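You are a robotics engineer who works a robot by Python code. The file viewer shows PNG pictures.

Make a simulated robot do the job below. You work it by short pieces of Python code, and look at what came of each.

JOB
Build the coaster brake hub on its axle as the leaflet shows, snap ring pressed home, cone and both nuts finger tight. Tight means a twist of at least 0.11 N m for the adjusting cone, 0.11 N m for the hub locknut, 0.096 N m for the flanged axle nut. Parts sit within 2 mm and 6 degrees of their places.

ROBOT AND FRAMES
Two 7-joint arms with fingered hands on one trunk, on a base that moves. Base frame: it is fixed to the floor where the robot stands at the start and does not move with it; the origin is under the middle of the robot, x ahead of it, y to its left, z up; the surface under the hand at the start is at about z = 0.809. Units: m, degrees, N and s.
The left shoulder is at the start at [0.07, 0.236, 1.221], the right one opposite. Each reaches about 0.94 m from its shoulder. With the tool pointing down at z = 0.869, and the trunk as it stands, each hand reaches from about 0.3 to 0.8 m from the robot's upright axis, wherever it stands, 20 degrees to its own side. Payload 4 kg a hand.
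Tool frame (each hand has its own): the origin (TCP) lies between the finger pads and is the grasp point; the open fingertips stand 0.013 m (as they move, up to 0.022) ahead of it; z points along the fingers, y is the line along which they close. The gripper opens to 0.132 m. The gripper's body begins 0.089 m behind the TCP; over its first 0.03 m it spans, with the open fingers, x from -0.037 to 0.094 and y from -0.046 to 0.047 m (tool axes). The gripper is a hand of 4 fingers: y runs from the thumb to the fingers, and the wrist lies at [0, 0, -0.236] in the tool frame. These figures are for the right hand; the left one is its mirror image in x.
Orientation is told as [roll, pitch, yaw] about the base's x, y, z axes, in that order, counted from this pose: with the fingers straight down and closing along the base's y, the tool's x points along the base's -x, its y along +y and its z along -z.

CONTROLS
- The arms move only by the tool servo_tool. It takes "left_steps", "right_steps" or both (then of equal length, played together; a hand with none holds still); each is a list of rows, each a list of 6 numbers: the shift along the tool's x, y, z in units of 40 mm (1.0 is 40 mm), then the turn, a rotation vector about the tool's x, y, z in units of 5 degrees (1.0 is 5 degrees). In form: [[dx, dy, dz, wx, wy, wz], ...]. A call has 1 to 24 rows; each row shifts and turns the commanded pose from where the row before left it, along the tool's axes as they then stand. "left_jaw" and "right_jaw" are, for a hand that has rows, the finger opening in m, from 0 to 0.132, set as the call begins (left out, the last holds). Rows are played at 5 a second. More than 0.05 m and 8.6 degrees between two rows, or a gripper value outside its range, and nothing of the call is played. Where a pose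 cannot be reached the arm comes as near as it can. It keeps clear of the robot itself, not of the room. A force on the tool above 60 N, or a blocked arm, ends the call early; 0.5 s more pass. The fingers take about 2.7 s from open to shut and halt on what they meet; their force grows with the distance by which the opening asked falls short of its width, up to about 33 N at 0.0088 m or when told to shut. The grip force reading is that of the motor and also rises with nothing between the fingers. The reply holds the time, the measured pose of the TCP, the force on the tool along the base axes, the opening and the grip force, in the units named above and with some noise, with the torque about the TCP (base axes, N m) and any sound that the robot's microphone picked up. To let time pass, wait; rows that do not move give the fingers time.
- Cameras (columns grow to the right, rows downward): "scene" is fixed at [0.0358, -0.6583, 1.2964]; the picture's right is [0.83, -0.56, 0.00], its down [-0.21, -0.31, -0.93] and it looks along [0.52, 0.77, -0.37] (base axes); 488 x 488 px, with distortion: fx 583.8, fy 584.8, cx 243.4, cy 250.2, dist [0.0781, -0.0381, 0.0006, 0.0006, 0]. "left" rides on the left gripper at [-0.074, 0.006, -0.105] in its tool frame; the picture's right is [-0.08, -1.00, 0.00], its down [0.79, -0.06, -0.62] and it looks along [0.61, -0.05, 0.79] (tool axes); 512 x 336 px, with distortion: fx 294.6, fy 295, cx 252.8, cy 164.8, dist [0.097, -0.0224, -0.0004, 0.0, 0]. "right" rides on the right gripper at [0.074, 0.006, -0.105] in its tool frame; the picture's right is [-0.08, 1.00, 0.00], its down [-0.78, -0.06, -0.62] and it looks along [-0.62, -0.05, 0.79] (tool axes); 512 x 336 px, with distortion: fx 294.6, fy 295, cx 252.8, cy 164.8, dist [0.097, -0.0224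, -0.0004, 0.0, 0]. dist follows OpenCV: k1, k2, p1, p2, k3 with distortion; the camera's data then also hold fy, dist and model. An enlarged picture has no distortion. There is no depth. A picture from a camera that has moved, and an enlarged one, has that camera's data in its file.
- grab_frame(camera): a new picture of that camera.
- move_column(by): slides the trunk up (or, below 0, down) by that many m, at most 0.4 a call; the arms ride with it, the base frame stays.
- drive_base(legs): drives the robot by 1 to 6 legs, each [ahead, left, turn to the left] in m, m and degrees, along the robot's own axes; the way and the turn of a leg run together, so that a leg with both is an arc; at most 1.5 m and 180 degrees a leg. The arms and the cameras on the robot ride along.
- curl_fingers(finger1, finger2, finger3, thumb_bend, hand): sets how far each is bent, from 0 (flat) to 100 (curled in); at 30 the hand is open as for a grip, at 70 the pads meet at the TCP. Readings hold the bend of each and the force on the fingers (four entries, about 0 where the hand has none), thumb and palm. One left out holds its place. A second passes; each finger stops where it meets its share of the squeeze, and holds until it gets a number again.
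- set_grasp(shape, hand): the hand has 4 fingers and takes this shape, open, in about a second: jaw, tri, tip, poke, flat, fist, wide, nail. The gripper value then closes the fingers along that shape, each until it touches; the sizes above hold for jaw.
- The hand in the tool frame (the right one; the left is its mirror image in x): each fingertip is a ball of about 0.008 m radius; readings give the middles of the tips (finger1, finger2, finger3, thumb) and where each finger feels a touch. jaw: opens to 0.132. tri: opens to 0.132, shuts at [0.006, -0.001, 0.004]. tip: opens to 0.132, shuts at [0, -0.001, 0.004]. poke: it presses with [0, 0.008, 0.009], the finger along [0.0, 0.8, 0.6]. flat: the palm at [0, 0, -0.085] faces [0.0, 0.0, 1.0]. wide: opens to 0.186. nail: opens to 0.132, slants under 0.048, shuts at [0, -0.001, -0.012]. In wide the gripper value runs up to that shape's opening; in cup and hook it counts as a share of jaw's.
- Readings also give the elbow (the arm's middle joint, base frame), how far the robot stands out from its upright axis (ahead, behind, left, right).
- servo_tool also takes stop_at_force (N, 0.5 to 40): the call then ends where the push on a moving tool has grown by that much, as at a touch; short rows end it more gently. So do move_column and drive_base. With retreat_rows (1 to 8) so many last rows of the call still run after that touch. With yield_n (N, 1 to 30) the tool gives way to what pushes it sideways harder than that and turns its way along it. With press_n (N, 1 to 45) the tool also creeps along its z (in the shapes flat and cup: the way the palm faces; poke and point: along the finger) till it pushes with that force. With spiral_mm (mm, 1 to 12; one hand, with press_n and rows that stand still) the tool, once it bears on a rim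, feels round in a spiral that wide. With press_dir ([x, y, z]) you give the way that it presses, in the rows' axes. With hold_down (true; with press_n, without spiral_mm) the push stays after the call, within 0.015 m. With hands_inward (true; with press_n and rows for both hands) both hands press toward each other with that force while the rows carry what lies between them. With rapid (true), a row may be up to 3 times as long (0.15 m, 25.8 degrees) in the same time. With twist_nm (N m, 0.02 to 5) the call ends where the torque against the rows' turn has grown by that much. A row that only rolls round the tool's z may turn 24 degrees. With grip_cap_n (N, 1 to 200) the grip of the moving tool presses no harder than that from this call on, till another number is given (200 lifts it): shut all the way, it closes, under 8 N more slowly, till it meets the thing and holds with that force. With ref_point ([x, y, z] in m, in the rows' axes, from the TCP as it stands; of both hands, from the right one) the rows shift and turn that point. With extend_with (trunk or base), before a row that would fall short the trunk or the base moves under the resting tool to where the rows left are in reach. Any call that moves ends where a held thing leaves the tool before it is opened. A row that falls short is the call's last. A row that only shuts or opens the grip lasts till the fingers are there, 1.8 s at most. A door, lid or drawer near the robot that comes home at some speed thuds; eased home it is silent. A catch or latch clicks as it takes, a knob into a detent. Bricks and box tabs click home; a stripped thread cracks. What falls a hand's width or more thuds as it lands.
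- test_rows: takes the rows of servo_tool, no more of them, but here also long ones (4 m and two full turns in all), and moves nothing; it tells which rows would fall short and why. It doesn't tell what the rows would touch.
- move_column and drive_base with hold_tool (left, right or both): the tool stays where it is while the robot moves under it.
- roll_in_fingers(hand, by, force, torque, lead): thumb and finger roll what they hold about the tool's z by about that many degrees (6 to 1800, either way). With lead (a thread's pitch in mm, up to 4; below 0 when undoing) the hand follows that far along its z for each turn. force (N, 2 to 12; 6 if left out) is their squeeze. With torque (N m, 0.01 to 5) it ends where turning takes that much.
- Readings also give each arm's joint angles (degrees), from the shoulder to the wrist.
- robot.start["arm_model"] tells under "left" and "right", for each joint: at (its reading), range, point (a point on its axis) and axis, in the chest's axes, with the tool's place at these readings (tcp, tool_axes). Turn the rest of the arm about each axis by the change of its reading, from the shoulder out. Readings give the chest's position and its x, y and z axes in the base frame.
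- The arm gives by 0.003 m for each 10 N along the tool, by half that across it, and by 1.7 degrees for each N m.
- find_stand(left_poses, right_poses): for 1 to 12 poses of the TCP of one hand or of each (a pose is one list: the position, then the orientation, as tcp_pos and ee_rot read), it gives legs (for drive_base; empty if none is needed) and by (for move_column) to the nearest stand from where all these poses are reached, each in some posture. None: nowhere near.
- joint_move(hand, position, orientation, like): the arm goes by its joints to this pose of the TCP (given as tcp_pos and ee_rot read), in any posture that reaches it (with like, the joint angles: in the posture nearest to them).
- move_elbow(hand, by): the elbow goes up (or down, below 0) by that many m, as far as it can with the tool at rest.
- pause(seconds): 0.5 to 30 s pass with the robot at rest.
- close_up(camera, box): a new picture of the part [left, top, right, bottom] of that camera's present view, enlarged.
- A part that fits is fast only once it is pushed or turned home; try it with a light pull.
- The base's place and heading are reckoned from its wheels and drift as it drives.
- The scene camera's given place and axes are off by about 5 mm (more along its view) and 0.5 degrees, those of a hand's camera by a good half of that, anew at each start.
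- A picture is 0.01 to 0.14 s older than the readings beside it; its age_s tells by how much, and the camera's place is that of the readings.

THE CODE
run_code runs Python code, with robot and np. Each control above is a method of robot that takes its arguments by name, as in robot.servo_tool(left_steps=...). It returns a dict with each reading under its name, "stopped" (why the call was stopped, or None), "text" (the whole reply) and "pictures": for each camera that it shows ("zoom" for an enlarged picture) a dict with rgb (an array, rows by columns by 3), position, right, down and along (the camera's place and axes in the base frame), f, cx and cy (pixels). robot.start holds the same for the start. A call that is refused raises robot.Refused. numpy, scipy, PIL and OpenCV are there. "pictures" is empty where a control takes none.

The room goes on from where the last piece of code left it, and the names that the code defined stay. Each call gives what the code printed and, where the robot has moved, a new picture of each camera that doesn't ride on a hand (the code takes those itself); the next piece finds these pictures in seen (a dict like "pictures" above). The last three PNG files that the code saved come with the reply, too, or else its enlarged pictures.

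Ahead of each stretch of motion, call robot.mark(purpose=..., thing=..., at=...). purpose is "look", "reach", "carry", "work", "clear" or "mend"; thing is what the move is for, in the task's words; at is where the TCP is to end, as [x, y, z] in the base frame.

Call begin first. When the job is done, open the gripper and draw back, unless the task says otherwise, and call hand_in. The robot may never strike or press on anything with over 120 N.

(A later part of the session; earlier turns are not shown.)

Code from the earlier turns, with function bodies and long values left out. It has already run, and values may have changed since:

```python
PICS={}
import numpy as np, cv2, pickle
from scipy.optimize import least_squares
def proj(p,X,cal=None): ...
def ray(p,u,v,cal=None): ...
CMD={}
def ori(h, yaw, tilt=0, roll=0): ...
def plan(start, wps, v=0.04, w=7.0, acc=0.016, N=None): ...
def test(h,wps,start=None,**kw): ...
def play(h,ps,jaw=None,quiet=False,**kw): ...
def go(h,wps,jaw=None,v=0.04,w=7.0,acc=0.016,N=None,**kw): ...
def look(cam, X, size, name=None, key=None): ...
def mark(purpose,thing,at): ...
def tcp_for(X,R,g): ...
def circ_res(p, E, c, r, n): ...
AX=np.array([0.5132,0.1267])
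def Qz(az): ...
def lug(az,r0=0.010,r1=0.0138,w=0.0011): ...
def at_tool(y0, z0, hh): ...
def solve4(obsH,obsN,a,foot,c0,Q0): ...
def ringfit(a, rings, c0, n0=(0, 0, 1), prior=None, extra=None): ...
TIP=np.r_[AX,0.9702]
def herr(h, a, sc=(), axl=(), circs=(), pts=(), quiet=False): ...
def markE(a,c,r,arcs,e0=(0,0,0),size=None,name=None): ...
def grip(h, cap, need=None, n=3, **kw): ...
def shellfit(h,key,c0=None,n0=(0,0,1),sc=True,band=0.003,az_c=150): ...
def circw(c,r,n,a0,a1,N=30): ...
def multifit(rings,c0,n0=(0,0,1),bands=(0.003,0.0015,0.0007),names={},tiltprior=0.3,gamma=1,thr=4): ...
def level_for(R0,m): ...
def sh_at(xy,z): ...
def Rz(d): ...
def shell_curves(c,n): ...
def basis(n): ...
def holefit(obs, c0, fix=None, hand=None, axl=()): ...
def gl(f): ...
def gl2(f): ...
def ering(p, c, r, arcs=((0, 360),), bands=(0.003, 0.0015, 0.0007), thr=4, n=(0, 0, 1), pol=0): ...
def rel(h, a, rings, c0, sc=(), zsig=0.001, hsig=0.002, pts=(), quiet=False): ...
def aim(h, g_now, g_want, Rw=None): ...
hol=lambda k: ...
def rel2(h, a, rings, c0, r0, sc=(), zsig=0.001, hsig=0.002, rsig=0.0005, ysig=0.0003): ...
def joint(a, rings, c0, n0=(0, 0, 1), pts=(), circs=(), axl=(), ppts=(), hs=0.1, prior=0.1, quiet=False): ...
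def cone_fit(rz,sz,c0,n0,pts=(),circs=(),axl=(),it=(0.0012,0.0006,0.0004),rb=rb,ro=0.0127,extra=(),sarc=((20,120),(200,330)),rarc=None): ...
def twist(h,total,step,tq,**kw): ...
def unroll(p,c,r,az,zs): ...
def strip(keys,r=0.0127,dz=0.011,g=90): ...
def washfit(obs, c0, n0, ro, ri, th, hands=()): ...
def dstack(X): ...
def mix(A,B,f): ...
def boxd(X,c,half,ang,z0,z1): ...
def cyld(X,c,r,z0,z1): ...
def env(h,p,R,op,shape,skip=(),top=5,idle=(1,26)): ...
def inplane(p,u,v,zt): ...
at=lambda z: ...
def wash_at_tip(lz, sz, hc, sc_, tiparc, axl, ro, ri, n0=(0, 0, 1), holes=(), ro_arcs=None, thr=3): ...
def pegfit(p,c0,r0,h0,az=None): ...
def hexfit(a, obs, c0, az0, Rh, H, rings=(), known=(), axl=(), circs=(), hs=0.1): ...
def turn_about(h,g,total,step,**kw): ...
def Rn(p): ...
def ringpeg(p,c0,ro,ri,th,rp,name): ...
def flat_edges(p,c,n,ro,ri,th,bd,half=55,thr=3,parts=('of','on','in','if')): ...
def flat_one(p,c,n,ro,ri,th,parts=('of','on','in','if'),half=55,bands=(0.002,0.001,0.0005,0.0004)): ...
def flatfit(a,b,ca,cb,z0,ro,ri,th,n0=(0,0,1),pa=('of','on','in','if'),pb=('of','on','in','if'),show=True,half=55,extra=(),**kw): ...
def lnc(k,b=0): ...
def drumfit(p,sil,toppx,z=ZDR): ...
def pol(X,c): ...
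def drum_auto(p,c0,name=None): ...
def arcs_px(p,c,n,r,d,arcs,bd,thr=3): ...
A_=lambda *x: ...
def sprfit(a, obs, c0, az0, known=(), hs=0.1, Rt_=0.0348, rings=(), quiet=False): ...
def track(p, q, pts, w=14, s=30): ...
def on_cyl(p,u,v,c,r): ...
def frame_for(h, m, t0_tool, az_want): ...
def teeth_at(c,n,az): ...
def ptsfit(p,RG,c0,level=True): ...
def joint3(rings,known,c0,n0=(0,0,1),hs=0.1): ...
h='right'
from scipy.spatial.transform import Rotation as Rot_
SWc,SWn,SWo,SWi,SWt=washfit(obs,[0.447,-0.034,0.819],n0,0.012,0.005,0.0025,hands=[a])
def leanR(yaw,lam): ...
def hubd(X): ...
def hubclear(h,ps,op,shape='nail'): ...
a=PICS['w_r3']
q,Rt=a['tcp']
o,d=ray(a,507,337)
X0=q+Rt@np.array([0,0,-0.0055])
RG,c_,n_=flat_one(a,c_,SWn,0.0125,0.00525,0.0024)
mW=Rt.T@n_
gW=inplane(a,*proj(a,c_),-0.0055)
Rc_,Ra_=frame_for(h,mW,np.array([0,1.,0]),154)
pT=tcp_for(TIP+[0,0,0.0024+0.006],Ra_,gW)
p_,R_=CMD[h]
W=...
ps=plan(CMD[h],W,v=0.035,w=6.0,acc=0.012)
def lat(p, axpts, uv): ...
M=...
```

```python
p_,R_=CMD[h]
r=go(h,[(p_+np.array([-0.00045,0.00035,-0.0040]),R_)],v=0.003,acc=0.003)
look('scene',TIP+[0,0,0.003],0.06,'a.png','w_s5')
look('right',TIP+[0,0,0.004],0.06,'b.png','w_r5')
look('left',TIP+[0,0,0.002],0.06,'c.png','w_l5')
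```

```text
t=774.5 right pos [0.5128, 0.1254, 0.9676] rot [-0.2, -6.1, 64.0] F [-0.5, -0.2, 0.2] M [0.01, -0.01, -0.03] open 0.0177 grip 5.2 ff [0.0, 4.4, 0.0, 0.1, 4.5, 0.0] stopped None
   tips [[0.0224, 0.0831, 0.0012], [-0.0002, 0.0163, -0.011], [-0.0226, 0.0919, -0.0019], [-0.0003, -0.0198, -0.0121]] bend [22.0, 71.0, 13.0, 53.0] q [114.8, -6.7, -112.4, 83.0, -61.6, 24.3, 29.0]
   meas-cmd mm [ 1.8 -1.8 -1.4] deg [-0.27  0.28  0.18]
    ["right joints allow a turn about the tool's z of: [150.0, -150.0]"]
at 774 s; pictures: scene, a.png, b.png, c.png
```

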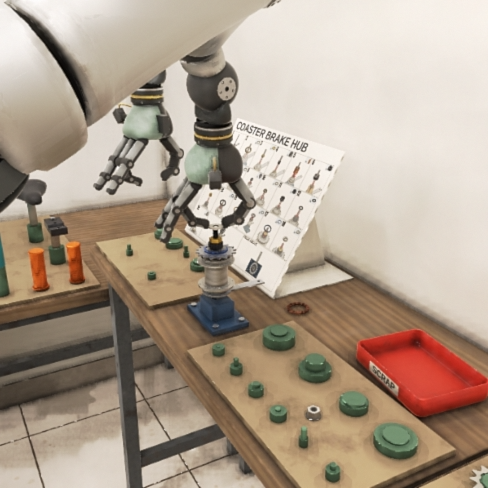

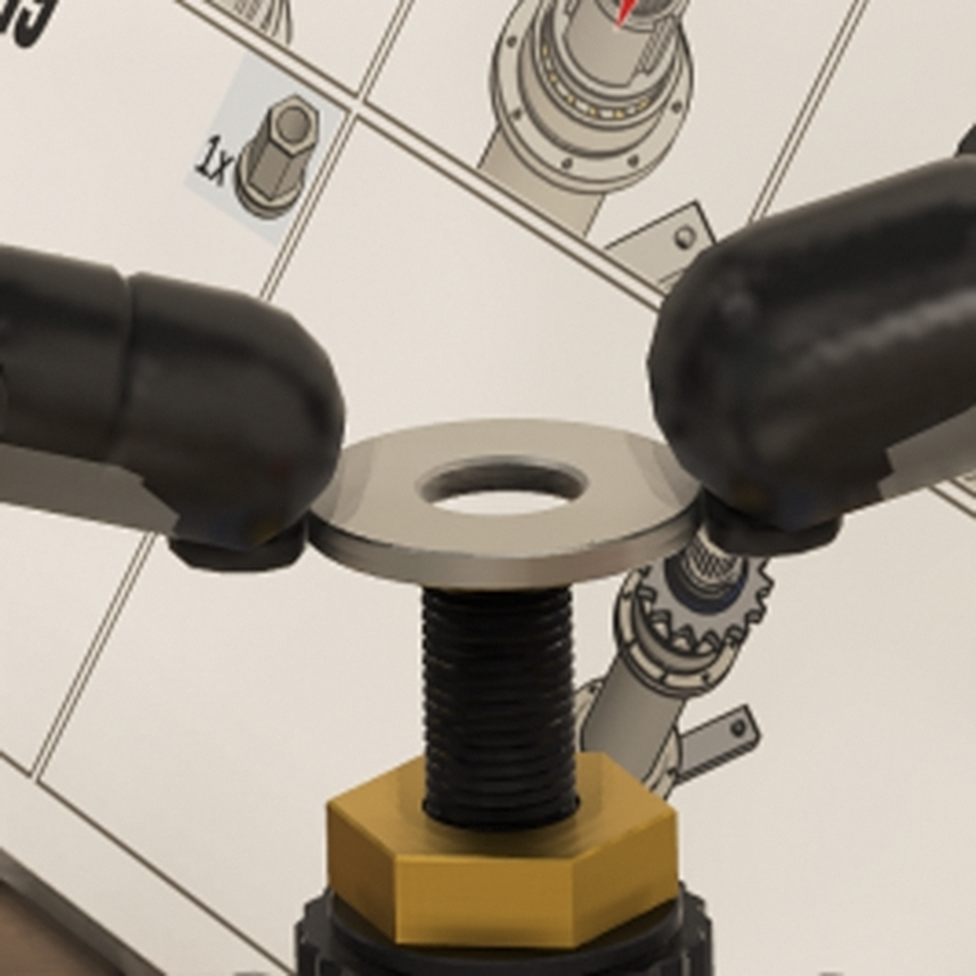

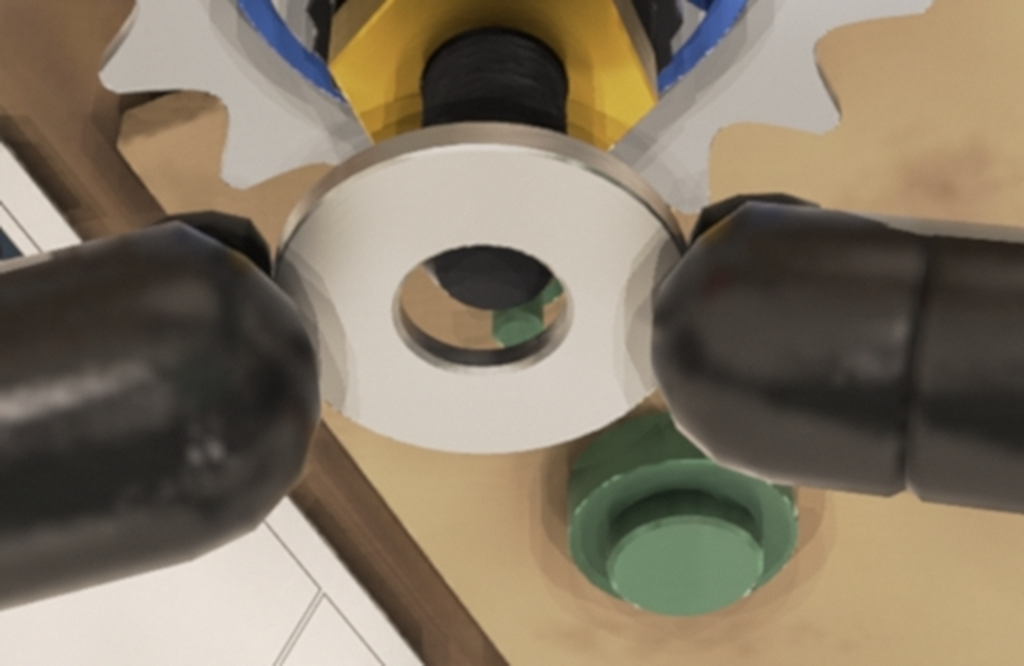

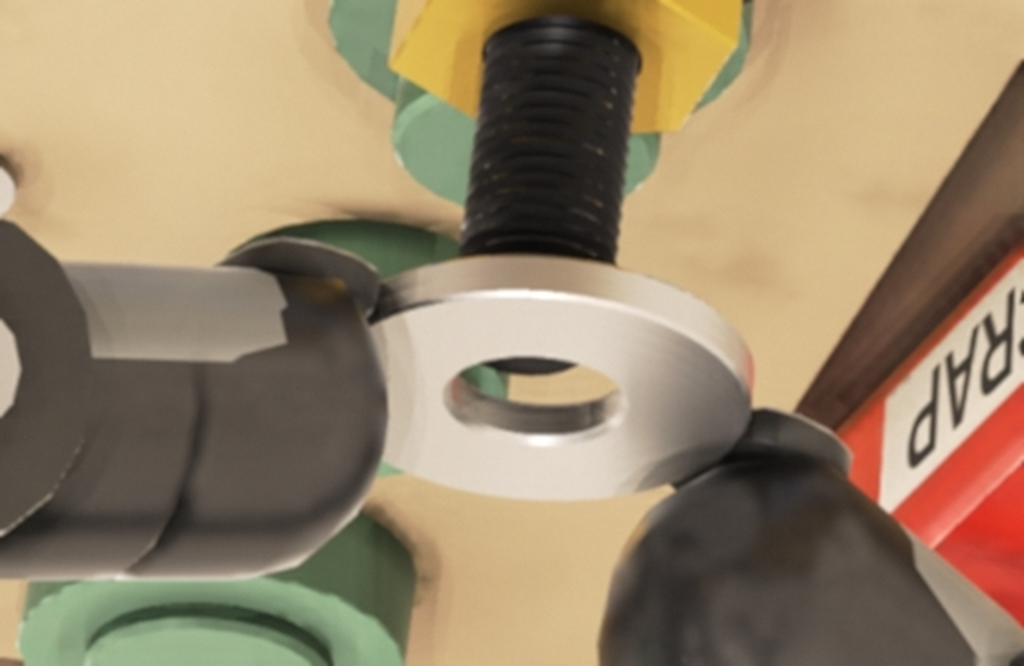

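```python
cW,nW,gW2,mW2,eW=wash_at_tip(PICS['w_r5'],PICS['w_s5'],(482.5,308),(501.5,485),A_((450,295),(470,307),(492,311),(515,307),(535,297)),[(494.5,90),(494,120)],0.0125,0.0053)
M=[lat(PICS['w_s5'],[(501,800),(497,600)],(501.5,485)),lat(PICS['w_r5'],[(494.5,90),(493,270)],(482.5,308)),lat(PICS['w_l5'],[(561.5,55),(539.5,250)],(536.5,402))]
print(M); print(np.linalg.lstsq(np.array([m for m,_ in M]),np.array([b for _,b in M]),rcond=None)[0])
im=PICS['w_l5']['rgb'].astype(float).mean(2)
for v in (30,45,60,80,100,120):
    row=im[v]; idx=np.where(row[200:340]<70)[0]+200; print(2*v,idx.min()*2,idx.max()*2+2,idx.min()+idx.max()+1)
```

```text
top-TIP [ 0.5 -0.1  3.5] n [0.    0.006 1.   ] tilt 0.3 hand [-0.4  1.8  0.2] in tool [-0.7 -1.5 -5.9] [-0.111 -0.001 -0.994] maxres 0.26
[(array([-0.8561,  0.5168]), np.float64(-0.41717317498692374)), (array([-0.8597,  0.5109]), np.float64(-0.6075335230600631)), (array([0.9948, 0.1023]), np.float64(0.8093050252218208))]
[0.7827 0.3105]
60 484 642 563
90 482 630 556
120 484 628 556
160 474 624 549
200 468 618 543
240 400 614 507
at 774 s; pictures: o1.png, o2.png
```

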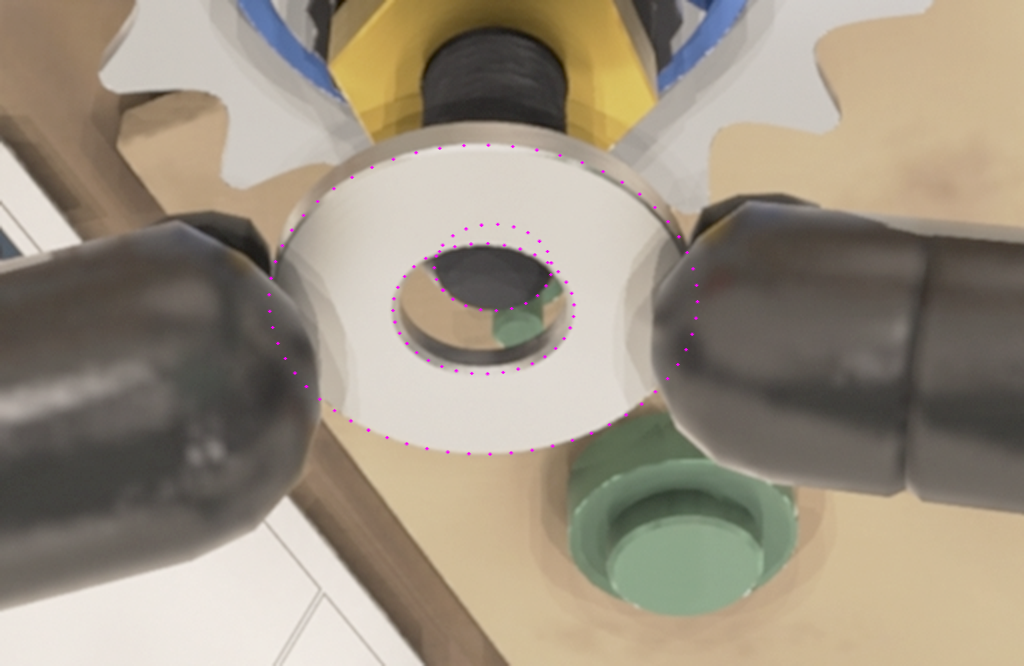

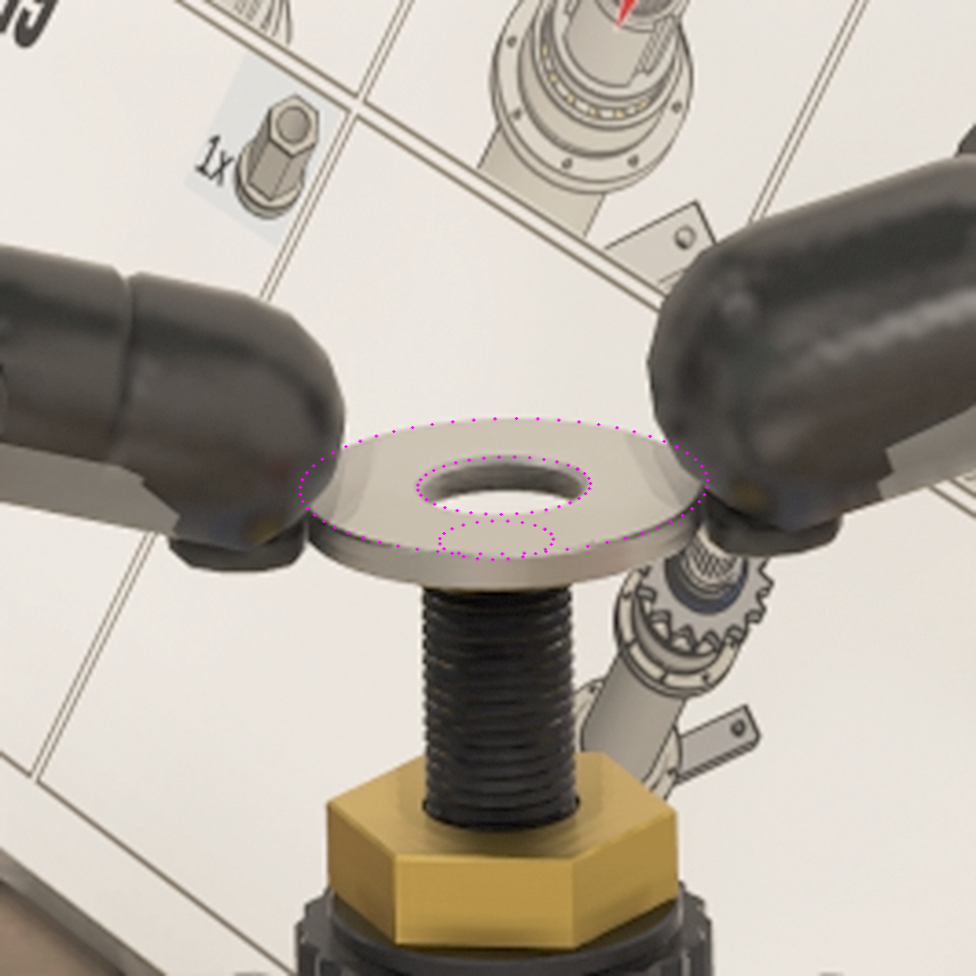

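```python
p_,R_=CMD[h]
p1_=p_+np.array([-0.0005,0,0])
dz=[0.3,1.0,2.0,3.2,4.8,7.0,10.0,13.0,15.5,17.2,18.2,18.9,19.5]
r=play(h,[(p1_-[0,0,d/1000],R_) for d in dz],stop_at_force=1.8)
look('scene',TIP+[0,0,-0.015],0.06,'a.png','w_s6')
look('right',TIP+[0,0,-0.015],0.06,'b.png','w_r6')
```

```text
t=775.9 right pos [0.5128, 0.1266, 0.9662] rot [-0.2, -6.1, 64.0] F [-0.1, -0.9, -0.2] M [0.01, -0.01, 0.0] open 0.0177 grip 5.2 ff [0.0, 4.6, 0.1, 0.0, 4.7, 0.0] stopped stopped in row 5 (right hand): the force on the tool changed by as much as was asked; the commanded pose now lies on the row's line, as far along as the tool got
   tips [[0.0224, 0.0831, 0.0012], [-0.0002, 0.0163, -0.011], [-0.0226, 0.0919, -0.0019], [-0.0003, -0.0198, -0.0121]] bend [22.0, 71.0, 13.0, 53.0] q [114.6, -6.7, -112.4, 83.1, -61.5, 24.0, 29.0]
   meas-cmd mm [0. 0. 0.] deg [0. 0. 0.]
    ["right joints allow a turn about the tool's z of: [150.0, -150.0]", "stopped in row 5 (right hand): the force on the tool changed by as much as was asked; the commanded pose now lies on the row's line, as far along as the tool got"]
at 776 s; pictures: scene, a.png, b.png
```

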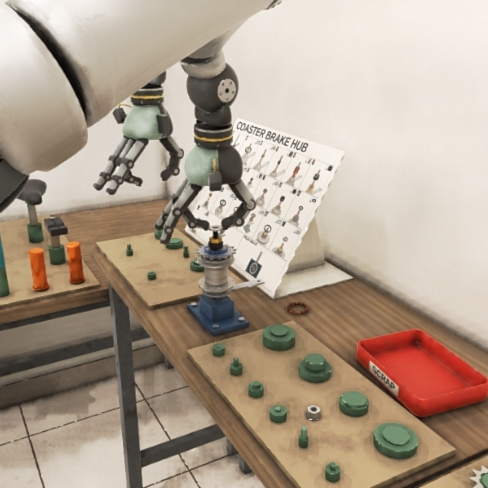

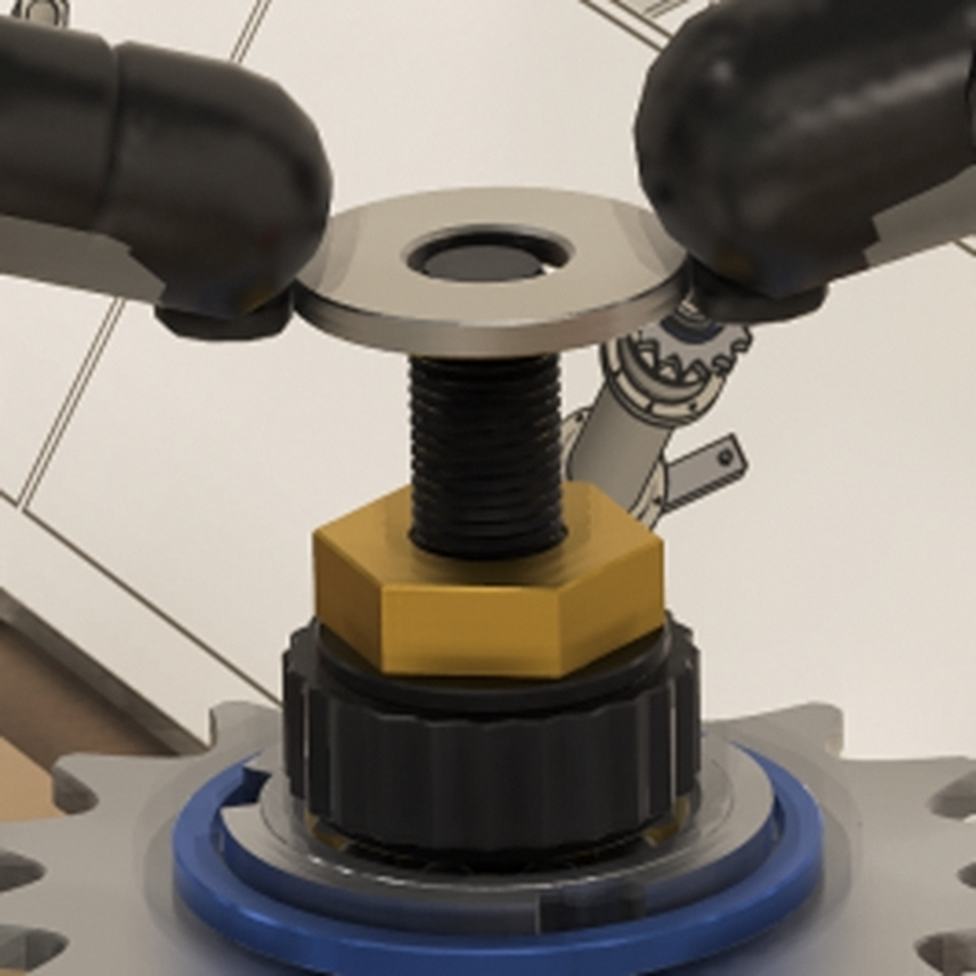

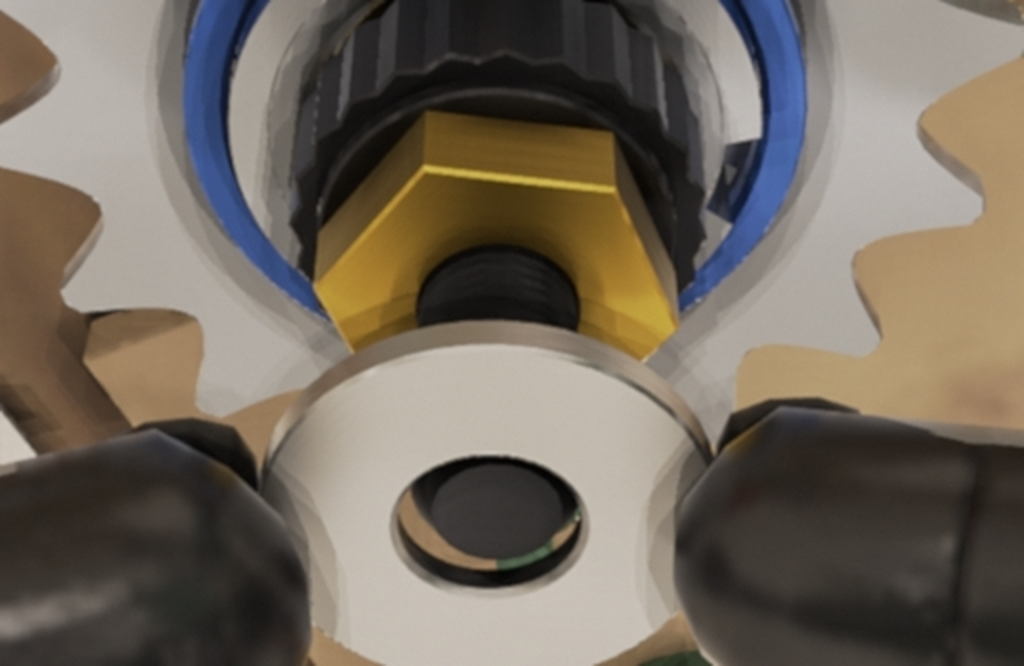

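```python
look('scene',TIP,0.03,'a.png','w_s7')
look('right',TIP,0.03,'b.png','w_r7')
look('left',TIP,0.035,'c.png','w_l7')
```

```text
at 776 s; pictures: a.png, b.png, c.png
```

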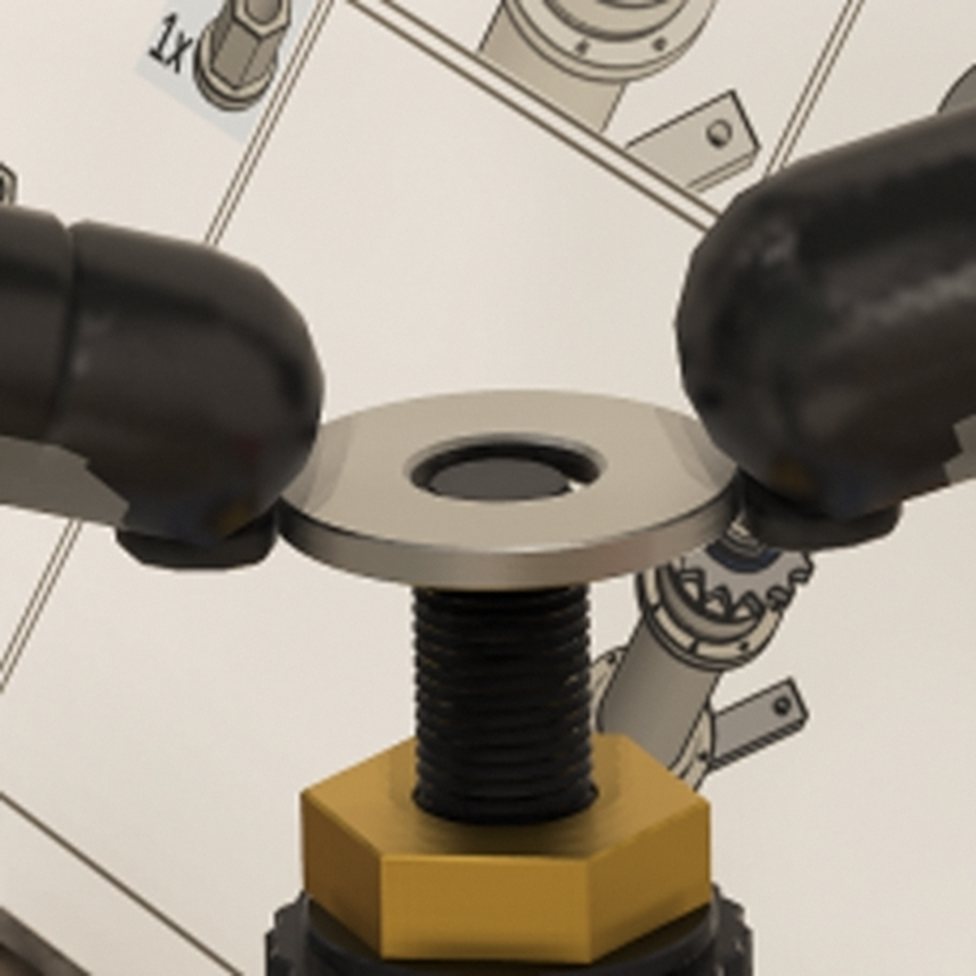

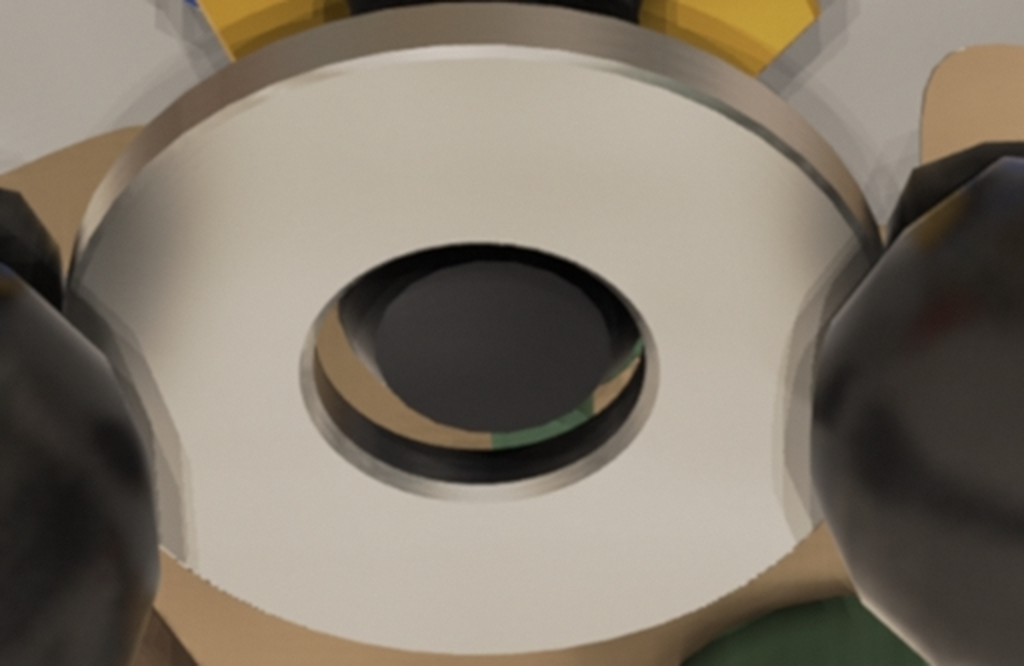

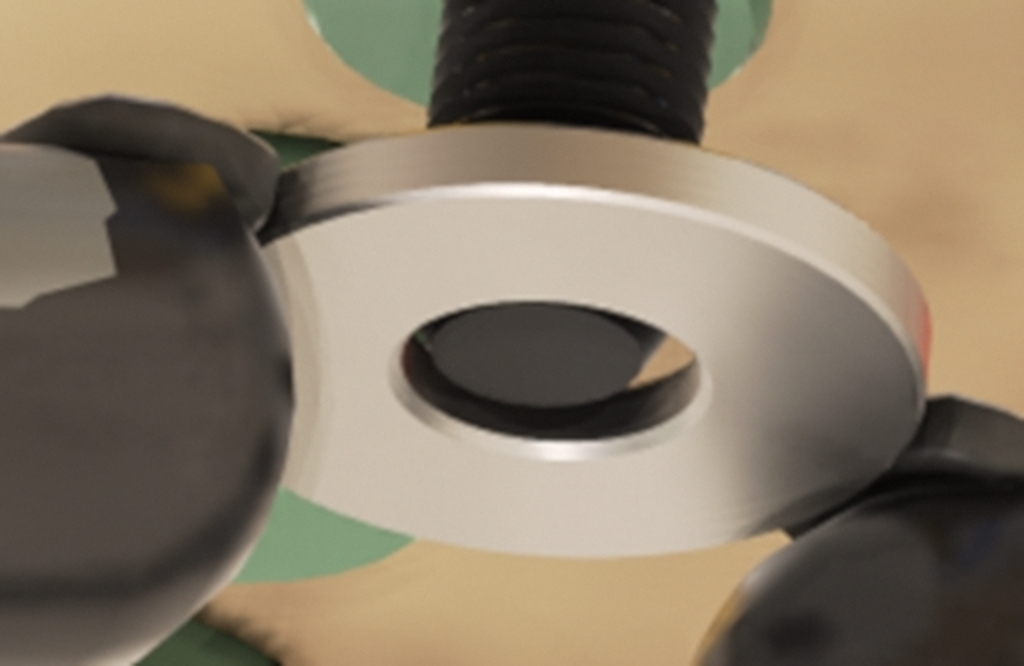

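```python
p_,R_=CMD[h]
p1_=p_+np.array([-0.0005,-0.00005,0])
dz=[-0.1,0.0,0.6,1.4,2.4,4.0,6.5,9.5,12.0,14.0,15.2,16.0,16.6]
r=play(h,[(p1_-[0,0,d/1000],R_) for d in dz],stop_at_force=2.2)
look('scene',TIP+[0,0,-0.012],0.06,'a.png','w_s8')
look('right',TIP+[0,0,-0.008],0.05,'b.png','w_r8')
```

```text
t=778.7 right pos [0.5106, 0.1259, 0.9508] rot [-0.2, -6.1, 64.0] F [1.4, -0.9, -0.2] M [-0.01, 0.02, -0.02] open 0.0176 grip 5.0 ff [0.0, 3.9, 0.0, 0.0, 5.3, 0.1] stopped None
   tips [[0.0224, 0.0831, 0.0012], [-0.0002, 0.0163, -0.011], [-0.0226, 0.0919, -0.0019], [-0.0003, -0.0198, -0.0121]] bend [22.0, 71.0, 13.0, 53.0] q [113.0, -6.9, -113.1, 83.3, -60.8, 22.3, 29.3]
   meas-cmd mm [-1.7 -0.6  1.2] deg [0. 0. 0.]
    ["right joints allow a turn about the tool's z of: [150.0, -150.0]"]
at 779 s; pictures: scene, a.png, b.png
```

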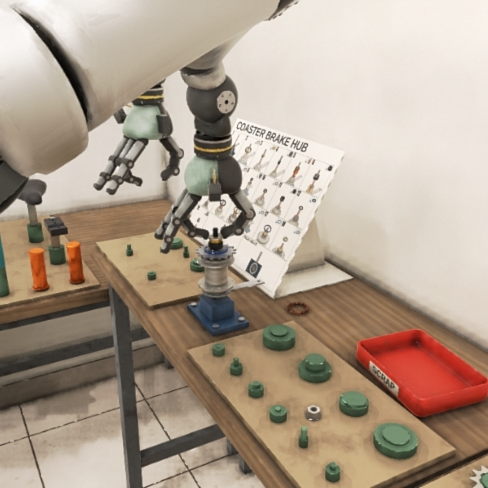

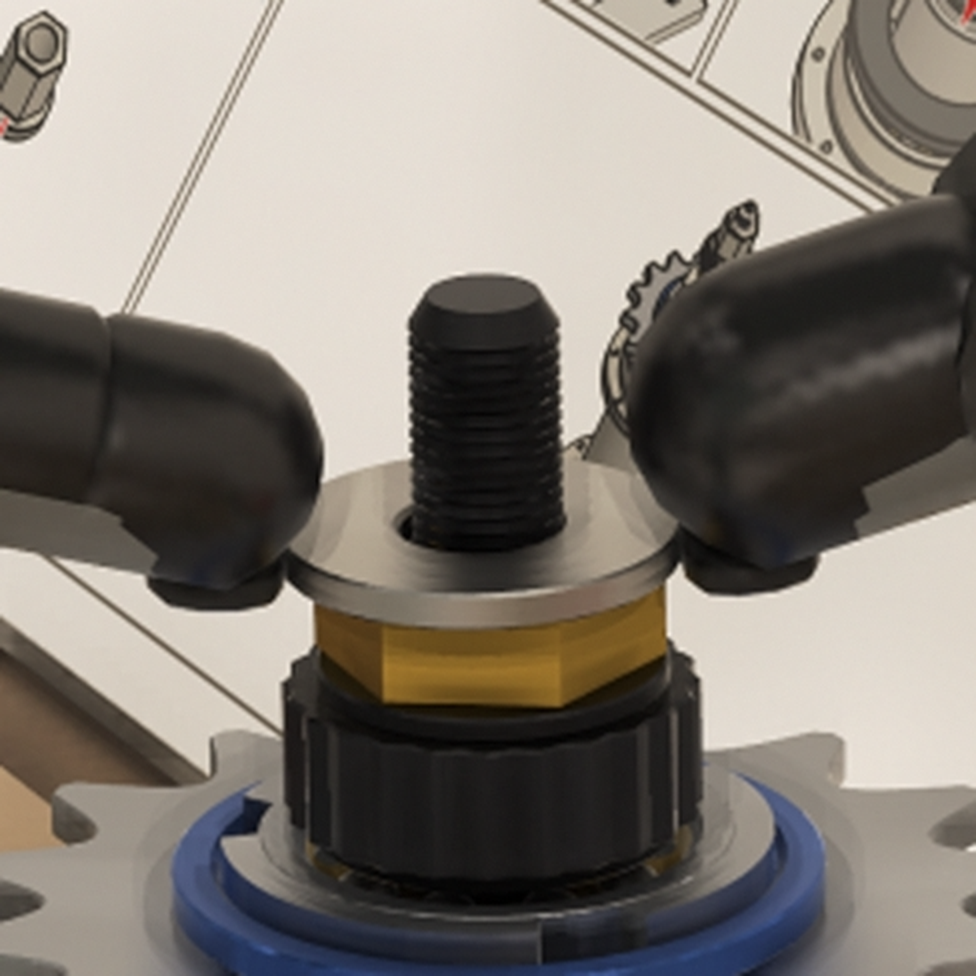

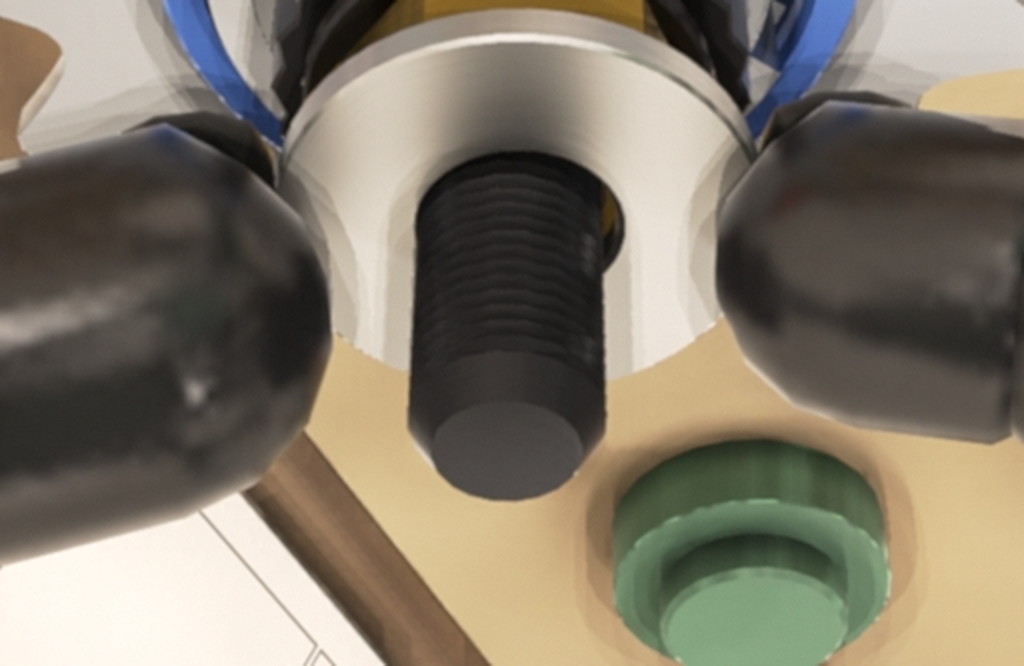

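```python
Xn=np.array([0.469,-0.186,0.816])
look('scene',Xn,0.05,'a.png','fn_s0')
look('scene',Xn,0.16,'b.png','fn_s1')
look('left',Xn,0.08,'c.png','fn_l0')
```

```text
at 779 s; pictures: a.png, b.png, c.png
```

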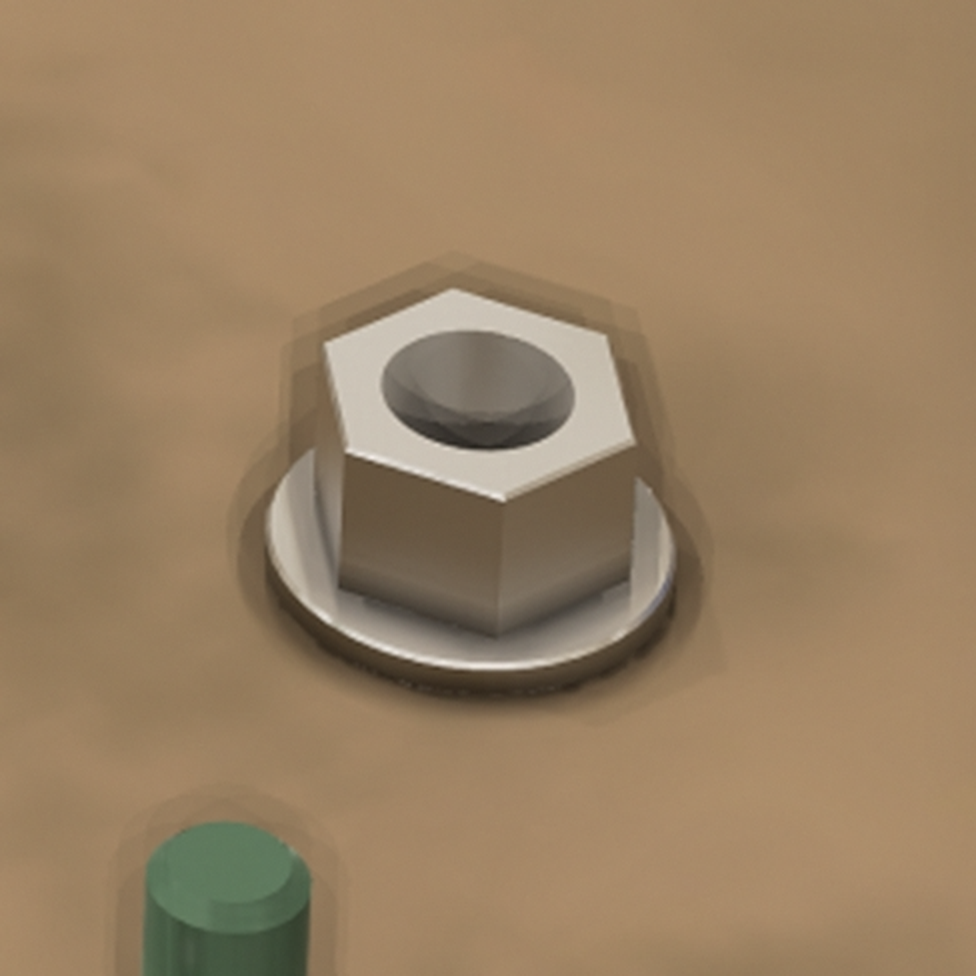

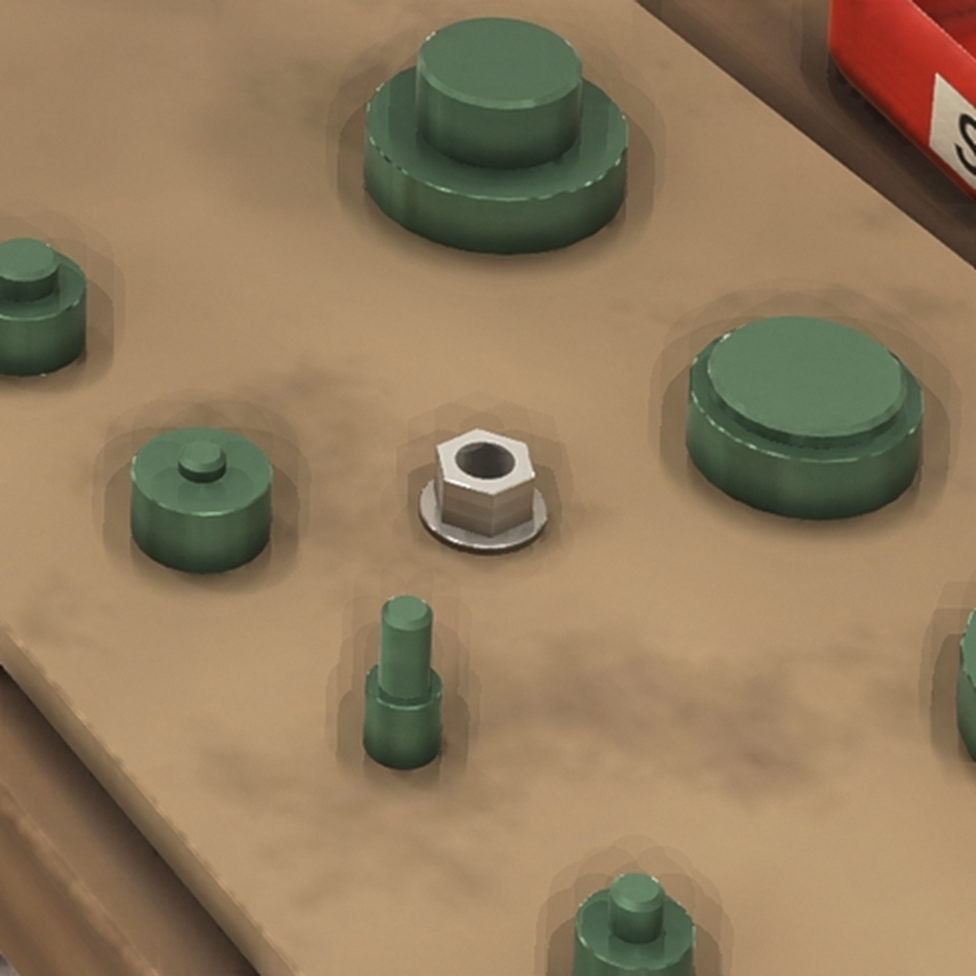

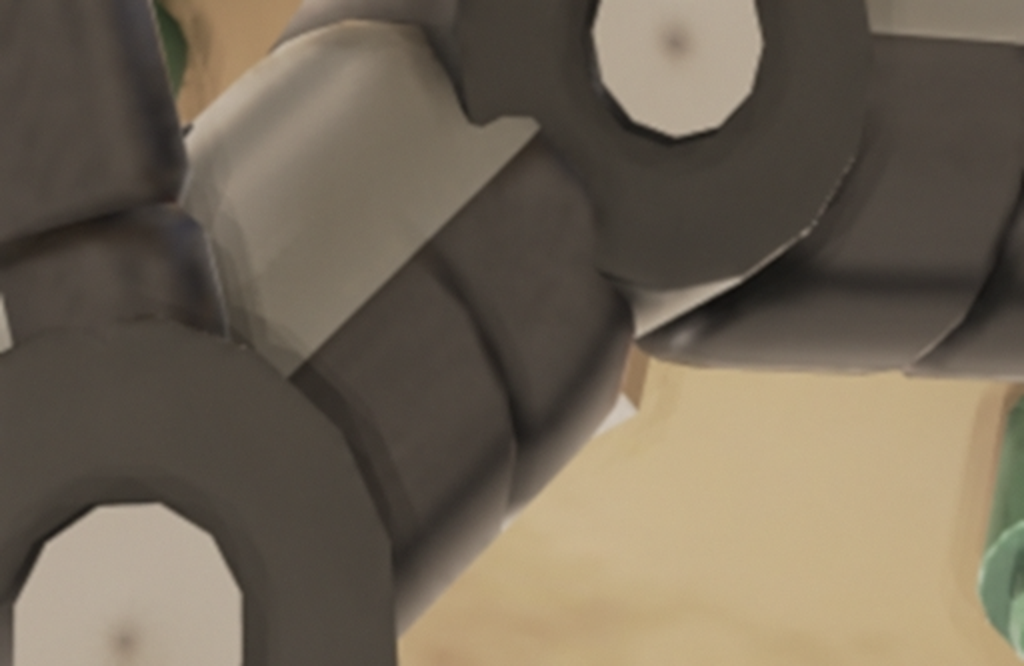

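```python
p=PICS['fn_s0']
topc=[(504,500),(636,443),(607,335),(454,289),(325,343),(346,450)]   # ccw from the nearest
botc={0:(497,636),1:(630,580),5:(338,588)}
flT=A_((267,530),(290,592),(350,640),(420,663),(490,668),(560,660),(630,630),(670,585),(665,520),(285,478))
flB=A_((400,688),(480,697),(560,690),(320,648),(640,652))
def f(x):
    c=np.array([x[0],x[1]])/1000; r=[]
    for k,uv in enumerate(topc):
        t=np.radians(x[2]+60*k); r.append(proj(p,np.r_[c+x[3]/1000*np.array([np.cos(t),np.sin(t)]),0.8103+x[4]/1000])-uv)
    for k,uv in botc.items():
        t=np.radians(x[2]+60*k); r.append(proj(p,np.r_[c+x[3]/1000*np.array([np.cos(t),np.sin(t)]),0.8103+x[5]/1000])-uv)
    r.append(circ_res(p,flT,np.r_[c,0.8103+x[5]/1000],x[6]/1000,(0,0,1))*19500)
    r.append(circ_res(p,flB,np.r_[c,0.8103],x[6]/1000,(0,0,1))*19500)
    return np.concatenate(r)
s=least_squares(f,[469,-186,235,8.7,10.7,2,10.5]); print(s.x.round(2),np.abs(s.fun).max())
FNc=np.r_[s.x[:2]/1000,0.8103]; FNaz,FNR,FNH,FNF,FNRf=s.x[2],s.x[3]/1000,s.x[4]/1000,s.x[5]/1000,s.x[6]/1000
print('AF',FNR*2*np.cos(np.pi/6))
gN=np.array([0,-0.0013,-0.0035])
for yaw in [(FNaz+30-90+60*k)%360 for k in range(6)]:
    yaw=(yaw+180)%360-180
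    R=ori(h,yaw,0); 
    for dz in (0.0025,):
        pp=tcp_for(FNc+[0,0,dz],R,gN)
        print(round(yaw,1),env(h,pp,R,0.018,'nail',skip=('fnut',),top=5))
```

```text
[ 468.94 -184.99  238.28    8.48   10.82    1.94   10.45] 6.266530723723008
AF 0.014681612251566745
178.3 [(-13.2, 'rboard', 'idle26'), (-4.4, 'cap', 'idle1'), (-2.8, 'cap', 'idle26'), (1.2, 'rboard', 'th'), (2.8, 'rboard', 'f2')]
-121.7 [(-13.2, 'rboard', 'idle26'), (-11.0, 'snap', 'idle26'), (-10.2, 'snap', 'f2'), (-8.7, 'peg2', 'th'), (1.1, 'cap', 'idle26')]
-61.7 [(-17.0, 'shellpeg', 'idle26'), (-13.2, 'rboard', 'idle26'), (-13.0, 'shellpeg', 'idle1'), (-2.2, 'thin', 'th'), (1.2, 'rboard', 'th')]
-1.7 [(-13.2, 'rboard', 'idle26'), (-5.7, 'srpeg', 'idle26'), (1.2, 'rboard', 'th'), (2.3, 'srpeg', 'idle1'), (2.8, 'rboard', 'f2')]
58.3 [(-13.2, 'rboard', 'idle26'), (-9.6, 'snap', 'th'), (-9.5, 'peg2', 'f2'), (1.2, 'rboard', 'th'), (2.8, 'rboard', 'f2')]
118.3 [(-13.2, 'rboard', 'idle26'), (-1.6, 'thin', 'f2'), (1.2, 'rboard', 'th'), (2.8, 'rboard', 'f2'), (3.3, 'rboard', 'idle1')]
at 779 s; pictures: none, as the robot has not moved
```

```python
gN=np.array([0,-0.0013,-0.0062])     # top centre of the nut in the tool
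FNt=FNc+[0,0,FNH]
for yaw in (-2,-5,-7,-9):
    R=ori(h,yaw,0)@Rot_.from_rotvec([np.radians(-1.0),0,0]).as_matrix(); pp=tcp_for(FNt,R,gN)
    print(yaw,env(h,pp,R,0.016,'nail',skip=('fnut','rboard'),top=4),env(h,pp,R,0.016,'nail',skip=('fnut',),top=3,idle=(1,)))
Rg=ori(h,-6,0)@Rot_.from_rotvec([np.radians(-1.0),0,0]).as_matrix(); pg=tcp_for(FNt,Rg,gN); ppre=pg+[0,0,0.016]
p_,R_=CMD[h]; pup=p_+[0,0,0.036]
W=[(np.array([0.495,0.03,0.975]),mix(R_,Rg,0.35),0.06),(pg+[0,0.008,0.075],Rg,0.04),(ppre,Rg)]
ps=plan((pup,R_),W,v=0.04,w=7.5)
print(len(ps),hubclear(h,ps,0.024)); print([q[0].round(3).tolist() for q in ps])
print([env(h,q[0],q[1],0.024,'nail',skip=('sw',),top=1,idle=(1,)) for q in ps])
print(test(h,[(pup,R_)]+[(w[0],w[1]) for w in W]+[(pg,Rg)])['text'][:200])
```

```text
-2 [(-5.3, 'srpeg', 'idle26'), (6.8, 'shellpeg', 'idle26'), (8.4, 'srpeg', 'idle1'), (15.5, 'shellpeg', 'idle1')] [(6.5, 'rboard', 'th'), (8.4, 'srpeg', 'idle1'), (8.7, 'rboard', 'f2')]
-5 [(-1.1, 'srpeg', 'idle26'), (2.8, 'shellpeg', 'idle26'), (10.9, 'shellpeg', 'idle1'), (10.9, 'srpeg', 'idle1')] [(6.5, 'rboard', 'th'), (8.7, 'rboard', 'f2'), (10.7, 'rboard', 'idle1')]
-7 [(-0.0, 'shellpeg', 'idle26'), (1.6, 'srpeg', 'idle26'), (7.8, 'shellpeg', 'idle1'), (12.9, 'srpeg', 'idle1')] [(6.5, 'rboard', 'th'), (7.8, 'shellpeg', 'idle1'), (8.7, 'rboard', 'f2')]
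-9 [(-2.8, 'shellpeg', 'idle26'), (4.3, 'srpeg', 'idle26'), (4.8, 'shellpeg', 'idle1'), (15.2, 'srpeg', 'idle1')] [(4.8, 'shellpeg', 'idle1'), (6.5, 'rboard', 'th'), (8.7, 'rboard', 'f2')]
13 [(83, 22), (85, 27), (92, 40), (103, 35), (117, 35), (136, 43), (152, 53), (172, 75), (195, 105), (219, 139), (232, 162), (232, 165), (233, 167)]
[[0.511, 0.118, 0.985], [0.507, 0.098, 0.982], [0.502, 0.069, 0.979], [0.497, 0.039, 0.974], [0.492, 0.008, 0.965], [0.488, -0.025, 0.952], [0.484, -0.059, 0.938], [0.48, -0.092, 0.925], [0.475, -0.125, 0.911], [0.471, -0.158, 0.895], [0.469, -0.179, 0.866], [0.469, -0.182, 0.841], [0.469, -0.184, 0.831]]
[[(22.6, 'axle', 'f2')], [(26.9, 'axle', 'f2')], [(44.4, 'axle', 'f2')], [(53.8, 'axle', 'idle1')], [(52.9, 'axle', 'idle1')], [(56.0, 'cone', 'idle1')], [(64.4, 'flange', 'idle1')], [(82.3, 'flange', 'idle1')], [(83.5, 'swpeg', 'idle1')], [(67.1, 'swpeg', 'idle1')], [(42.2, 'shellpeg', 'idle1')], [(21.4, 'fnut', 'th')], [(12.6, 'fnut', 'th')]]
every row is in reach
right fingertips at the last pose, as now bent (base frame): [[0.453, -0.098, 0.814], [0.469, -0.167, 0.824], [0.5, -0.095, 0.817], [0.465, -0.203, 0.825]]
every row is in reach
right fingertips at the last pose, as now bent (base frame): [[0.453, -0.098, 0.814], [0.469, -0.167, 0.824], [0.5, -0.095, 0.817], [0.465, -0.203, 0.825]]
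at 779 s; pictures: scene
```

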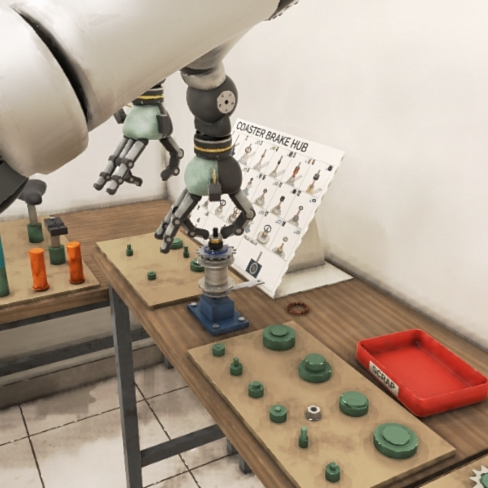

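```python
mark('clear','silver washer',pup)
ps=[(p_,R_)]+plan((p_,R_),[(pup,R_)],v=0.02,acc=0.012)
r=play(h,ps,jaw=0.025)
look('scene',TIP+[0,0,-0.02],0.07,'c.png','w_s9')
mark('reach','flanged axle nut',pg)
r=go(h,W,jaw=0.017,v=0.04,w=7.5)
look('scene',FNt+[0,0,0.008],0.07,'a.png','fn_s2')
look('right',FNt+[0,0,0.004],0.06,'b.png','fn_r2')
```

```text
t=781.0 right pos [0.5099, 0.1268, 0.9853] rot [-0.2, -6.1, 64.0] F [-0.8, 0.3, -0.2] M [-0.01, -0.02, 0.04] open 0.025 grip 0.1 ff [0.0, 0.0, 0.0, 0.0, 0.0, 0.1] stopped None
   tips [[0.023, 0.0989, -0.0103], [0.0003, 0.0205, -0.0108], [-0.023, 0.0976, -0.0079], [-0.0008, -0.0222, -0.0131]] bend [3.0, 68.0, 5.0, 51.0] q [116.2, -6.2, -110.7, 83.4, -63.3, 25.4, 28.8]
   meas-cmd mm [-2.4  0.3 -0.3] deg [0. 0. 0.]
    ["right joints allow a turn about the tool's z of: [150.0, -150.0]"]
t=784.8 right pos [0.4659, -0.1815, 0.8296] rot [1.1, 0.0, -6.3] F [0.6, 0.3, 0.2] M [0.0, -0.02, 0.0] open 0.016 grip 0.0 ff [0.0, 0.0, 0.0, 0.1, 0.1, 0.1] stopped None
   tips [[0.023, 0.1018, -0.0116], [0.0002, 0.0159, -0.0115], [-0.0238, 0.1022, -0.012], [-0.0001, -0.0179, -0.0121]] bend [1.0, 71.0, 1.0, 54.0] q [100.8, 37.2, -119.8, 112.8, -64.3, -0.7, 79.4]
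   meas-cmd mm [-3.2  2.1 -1.3] deg [ 0.1  -0.01 -0.3 ]
    ["right joints allow a turn about the tool's z of: [90.0, -260.0]"]
at 785 s; pictures: scene, c.png, a.png, b.png
```

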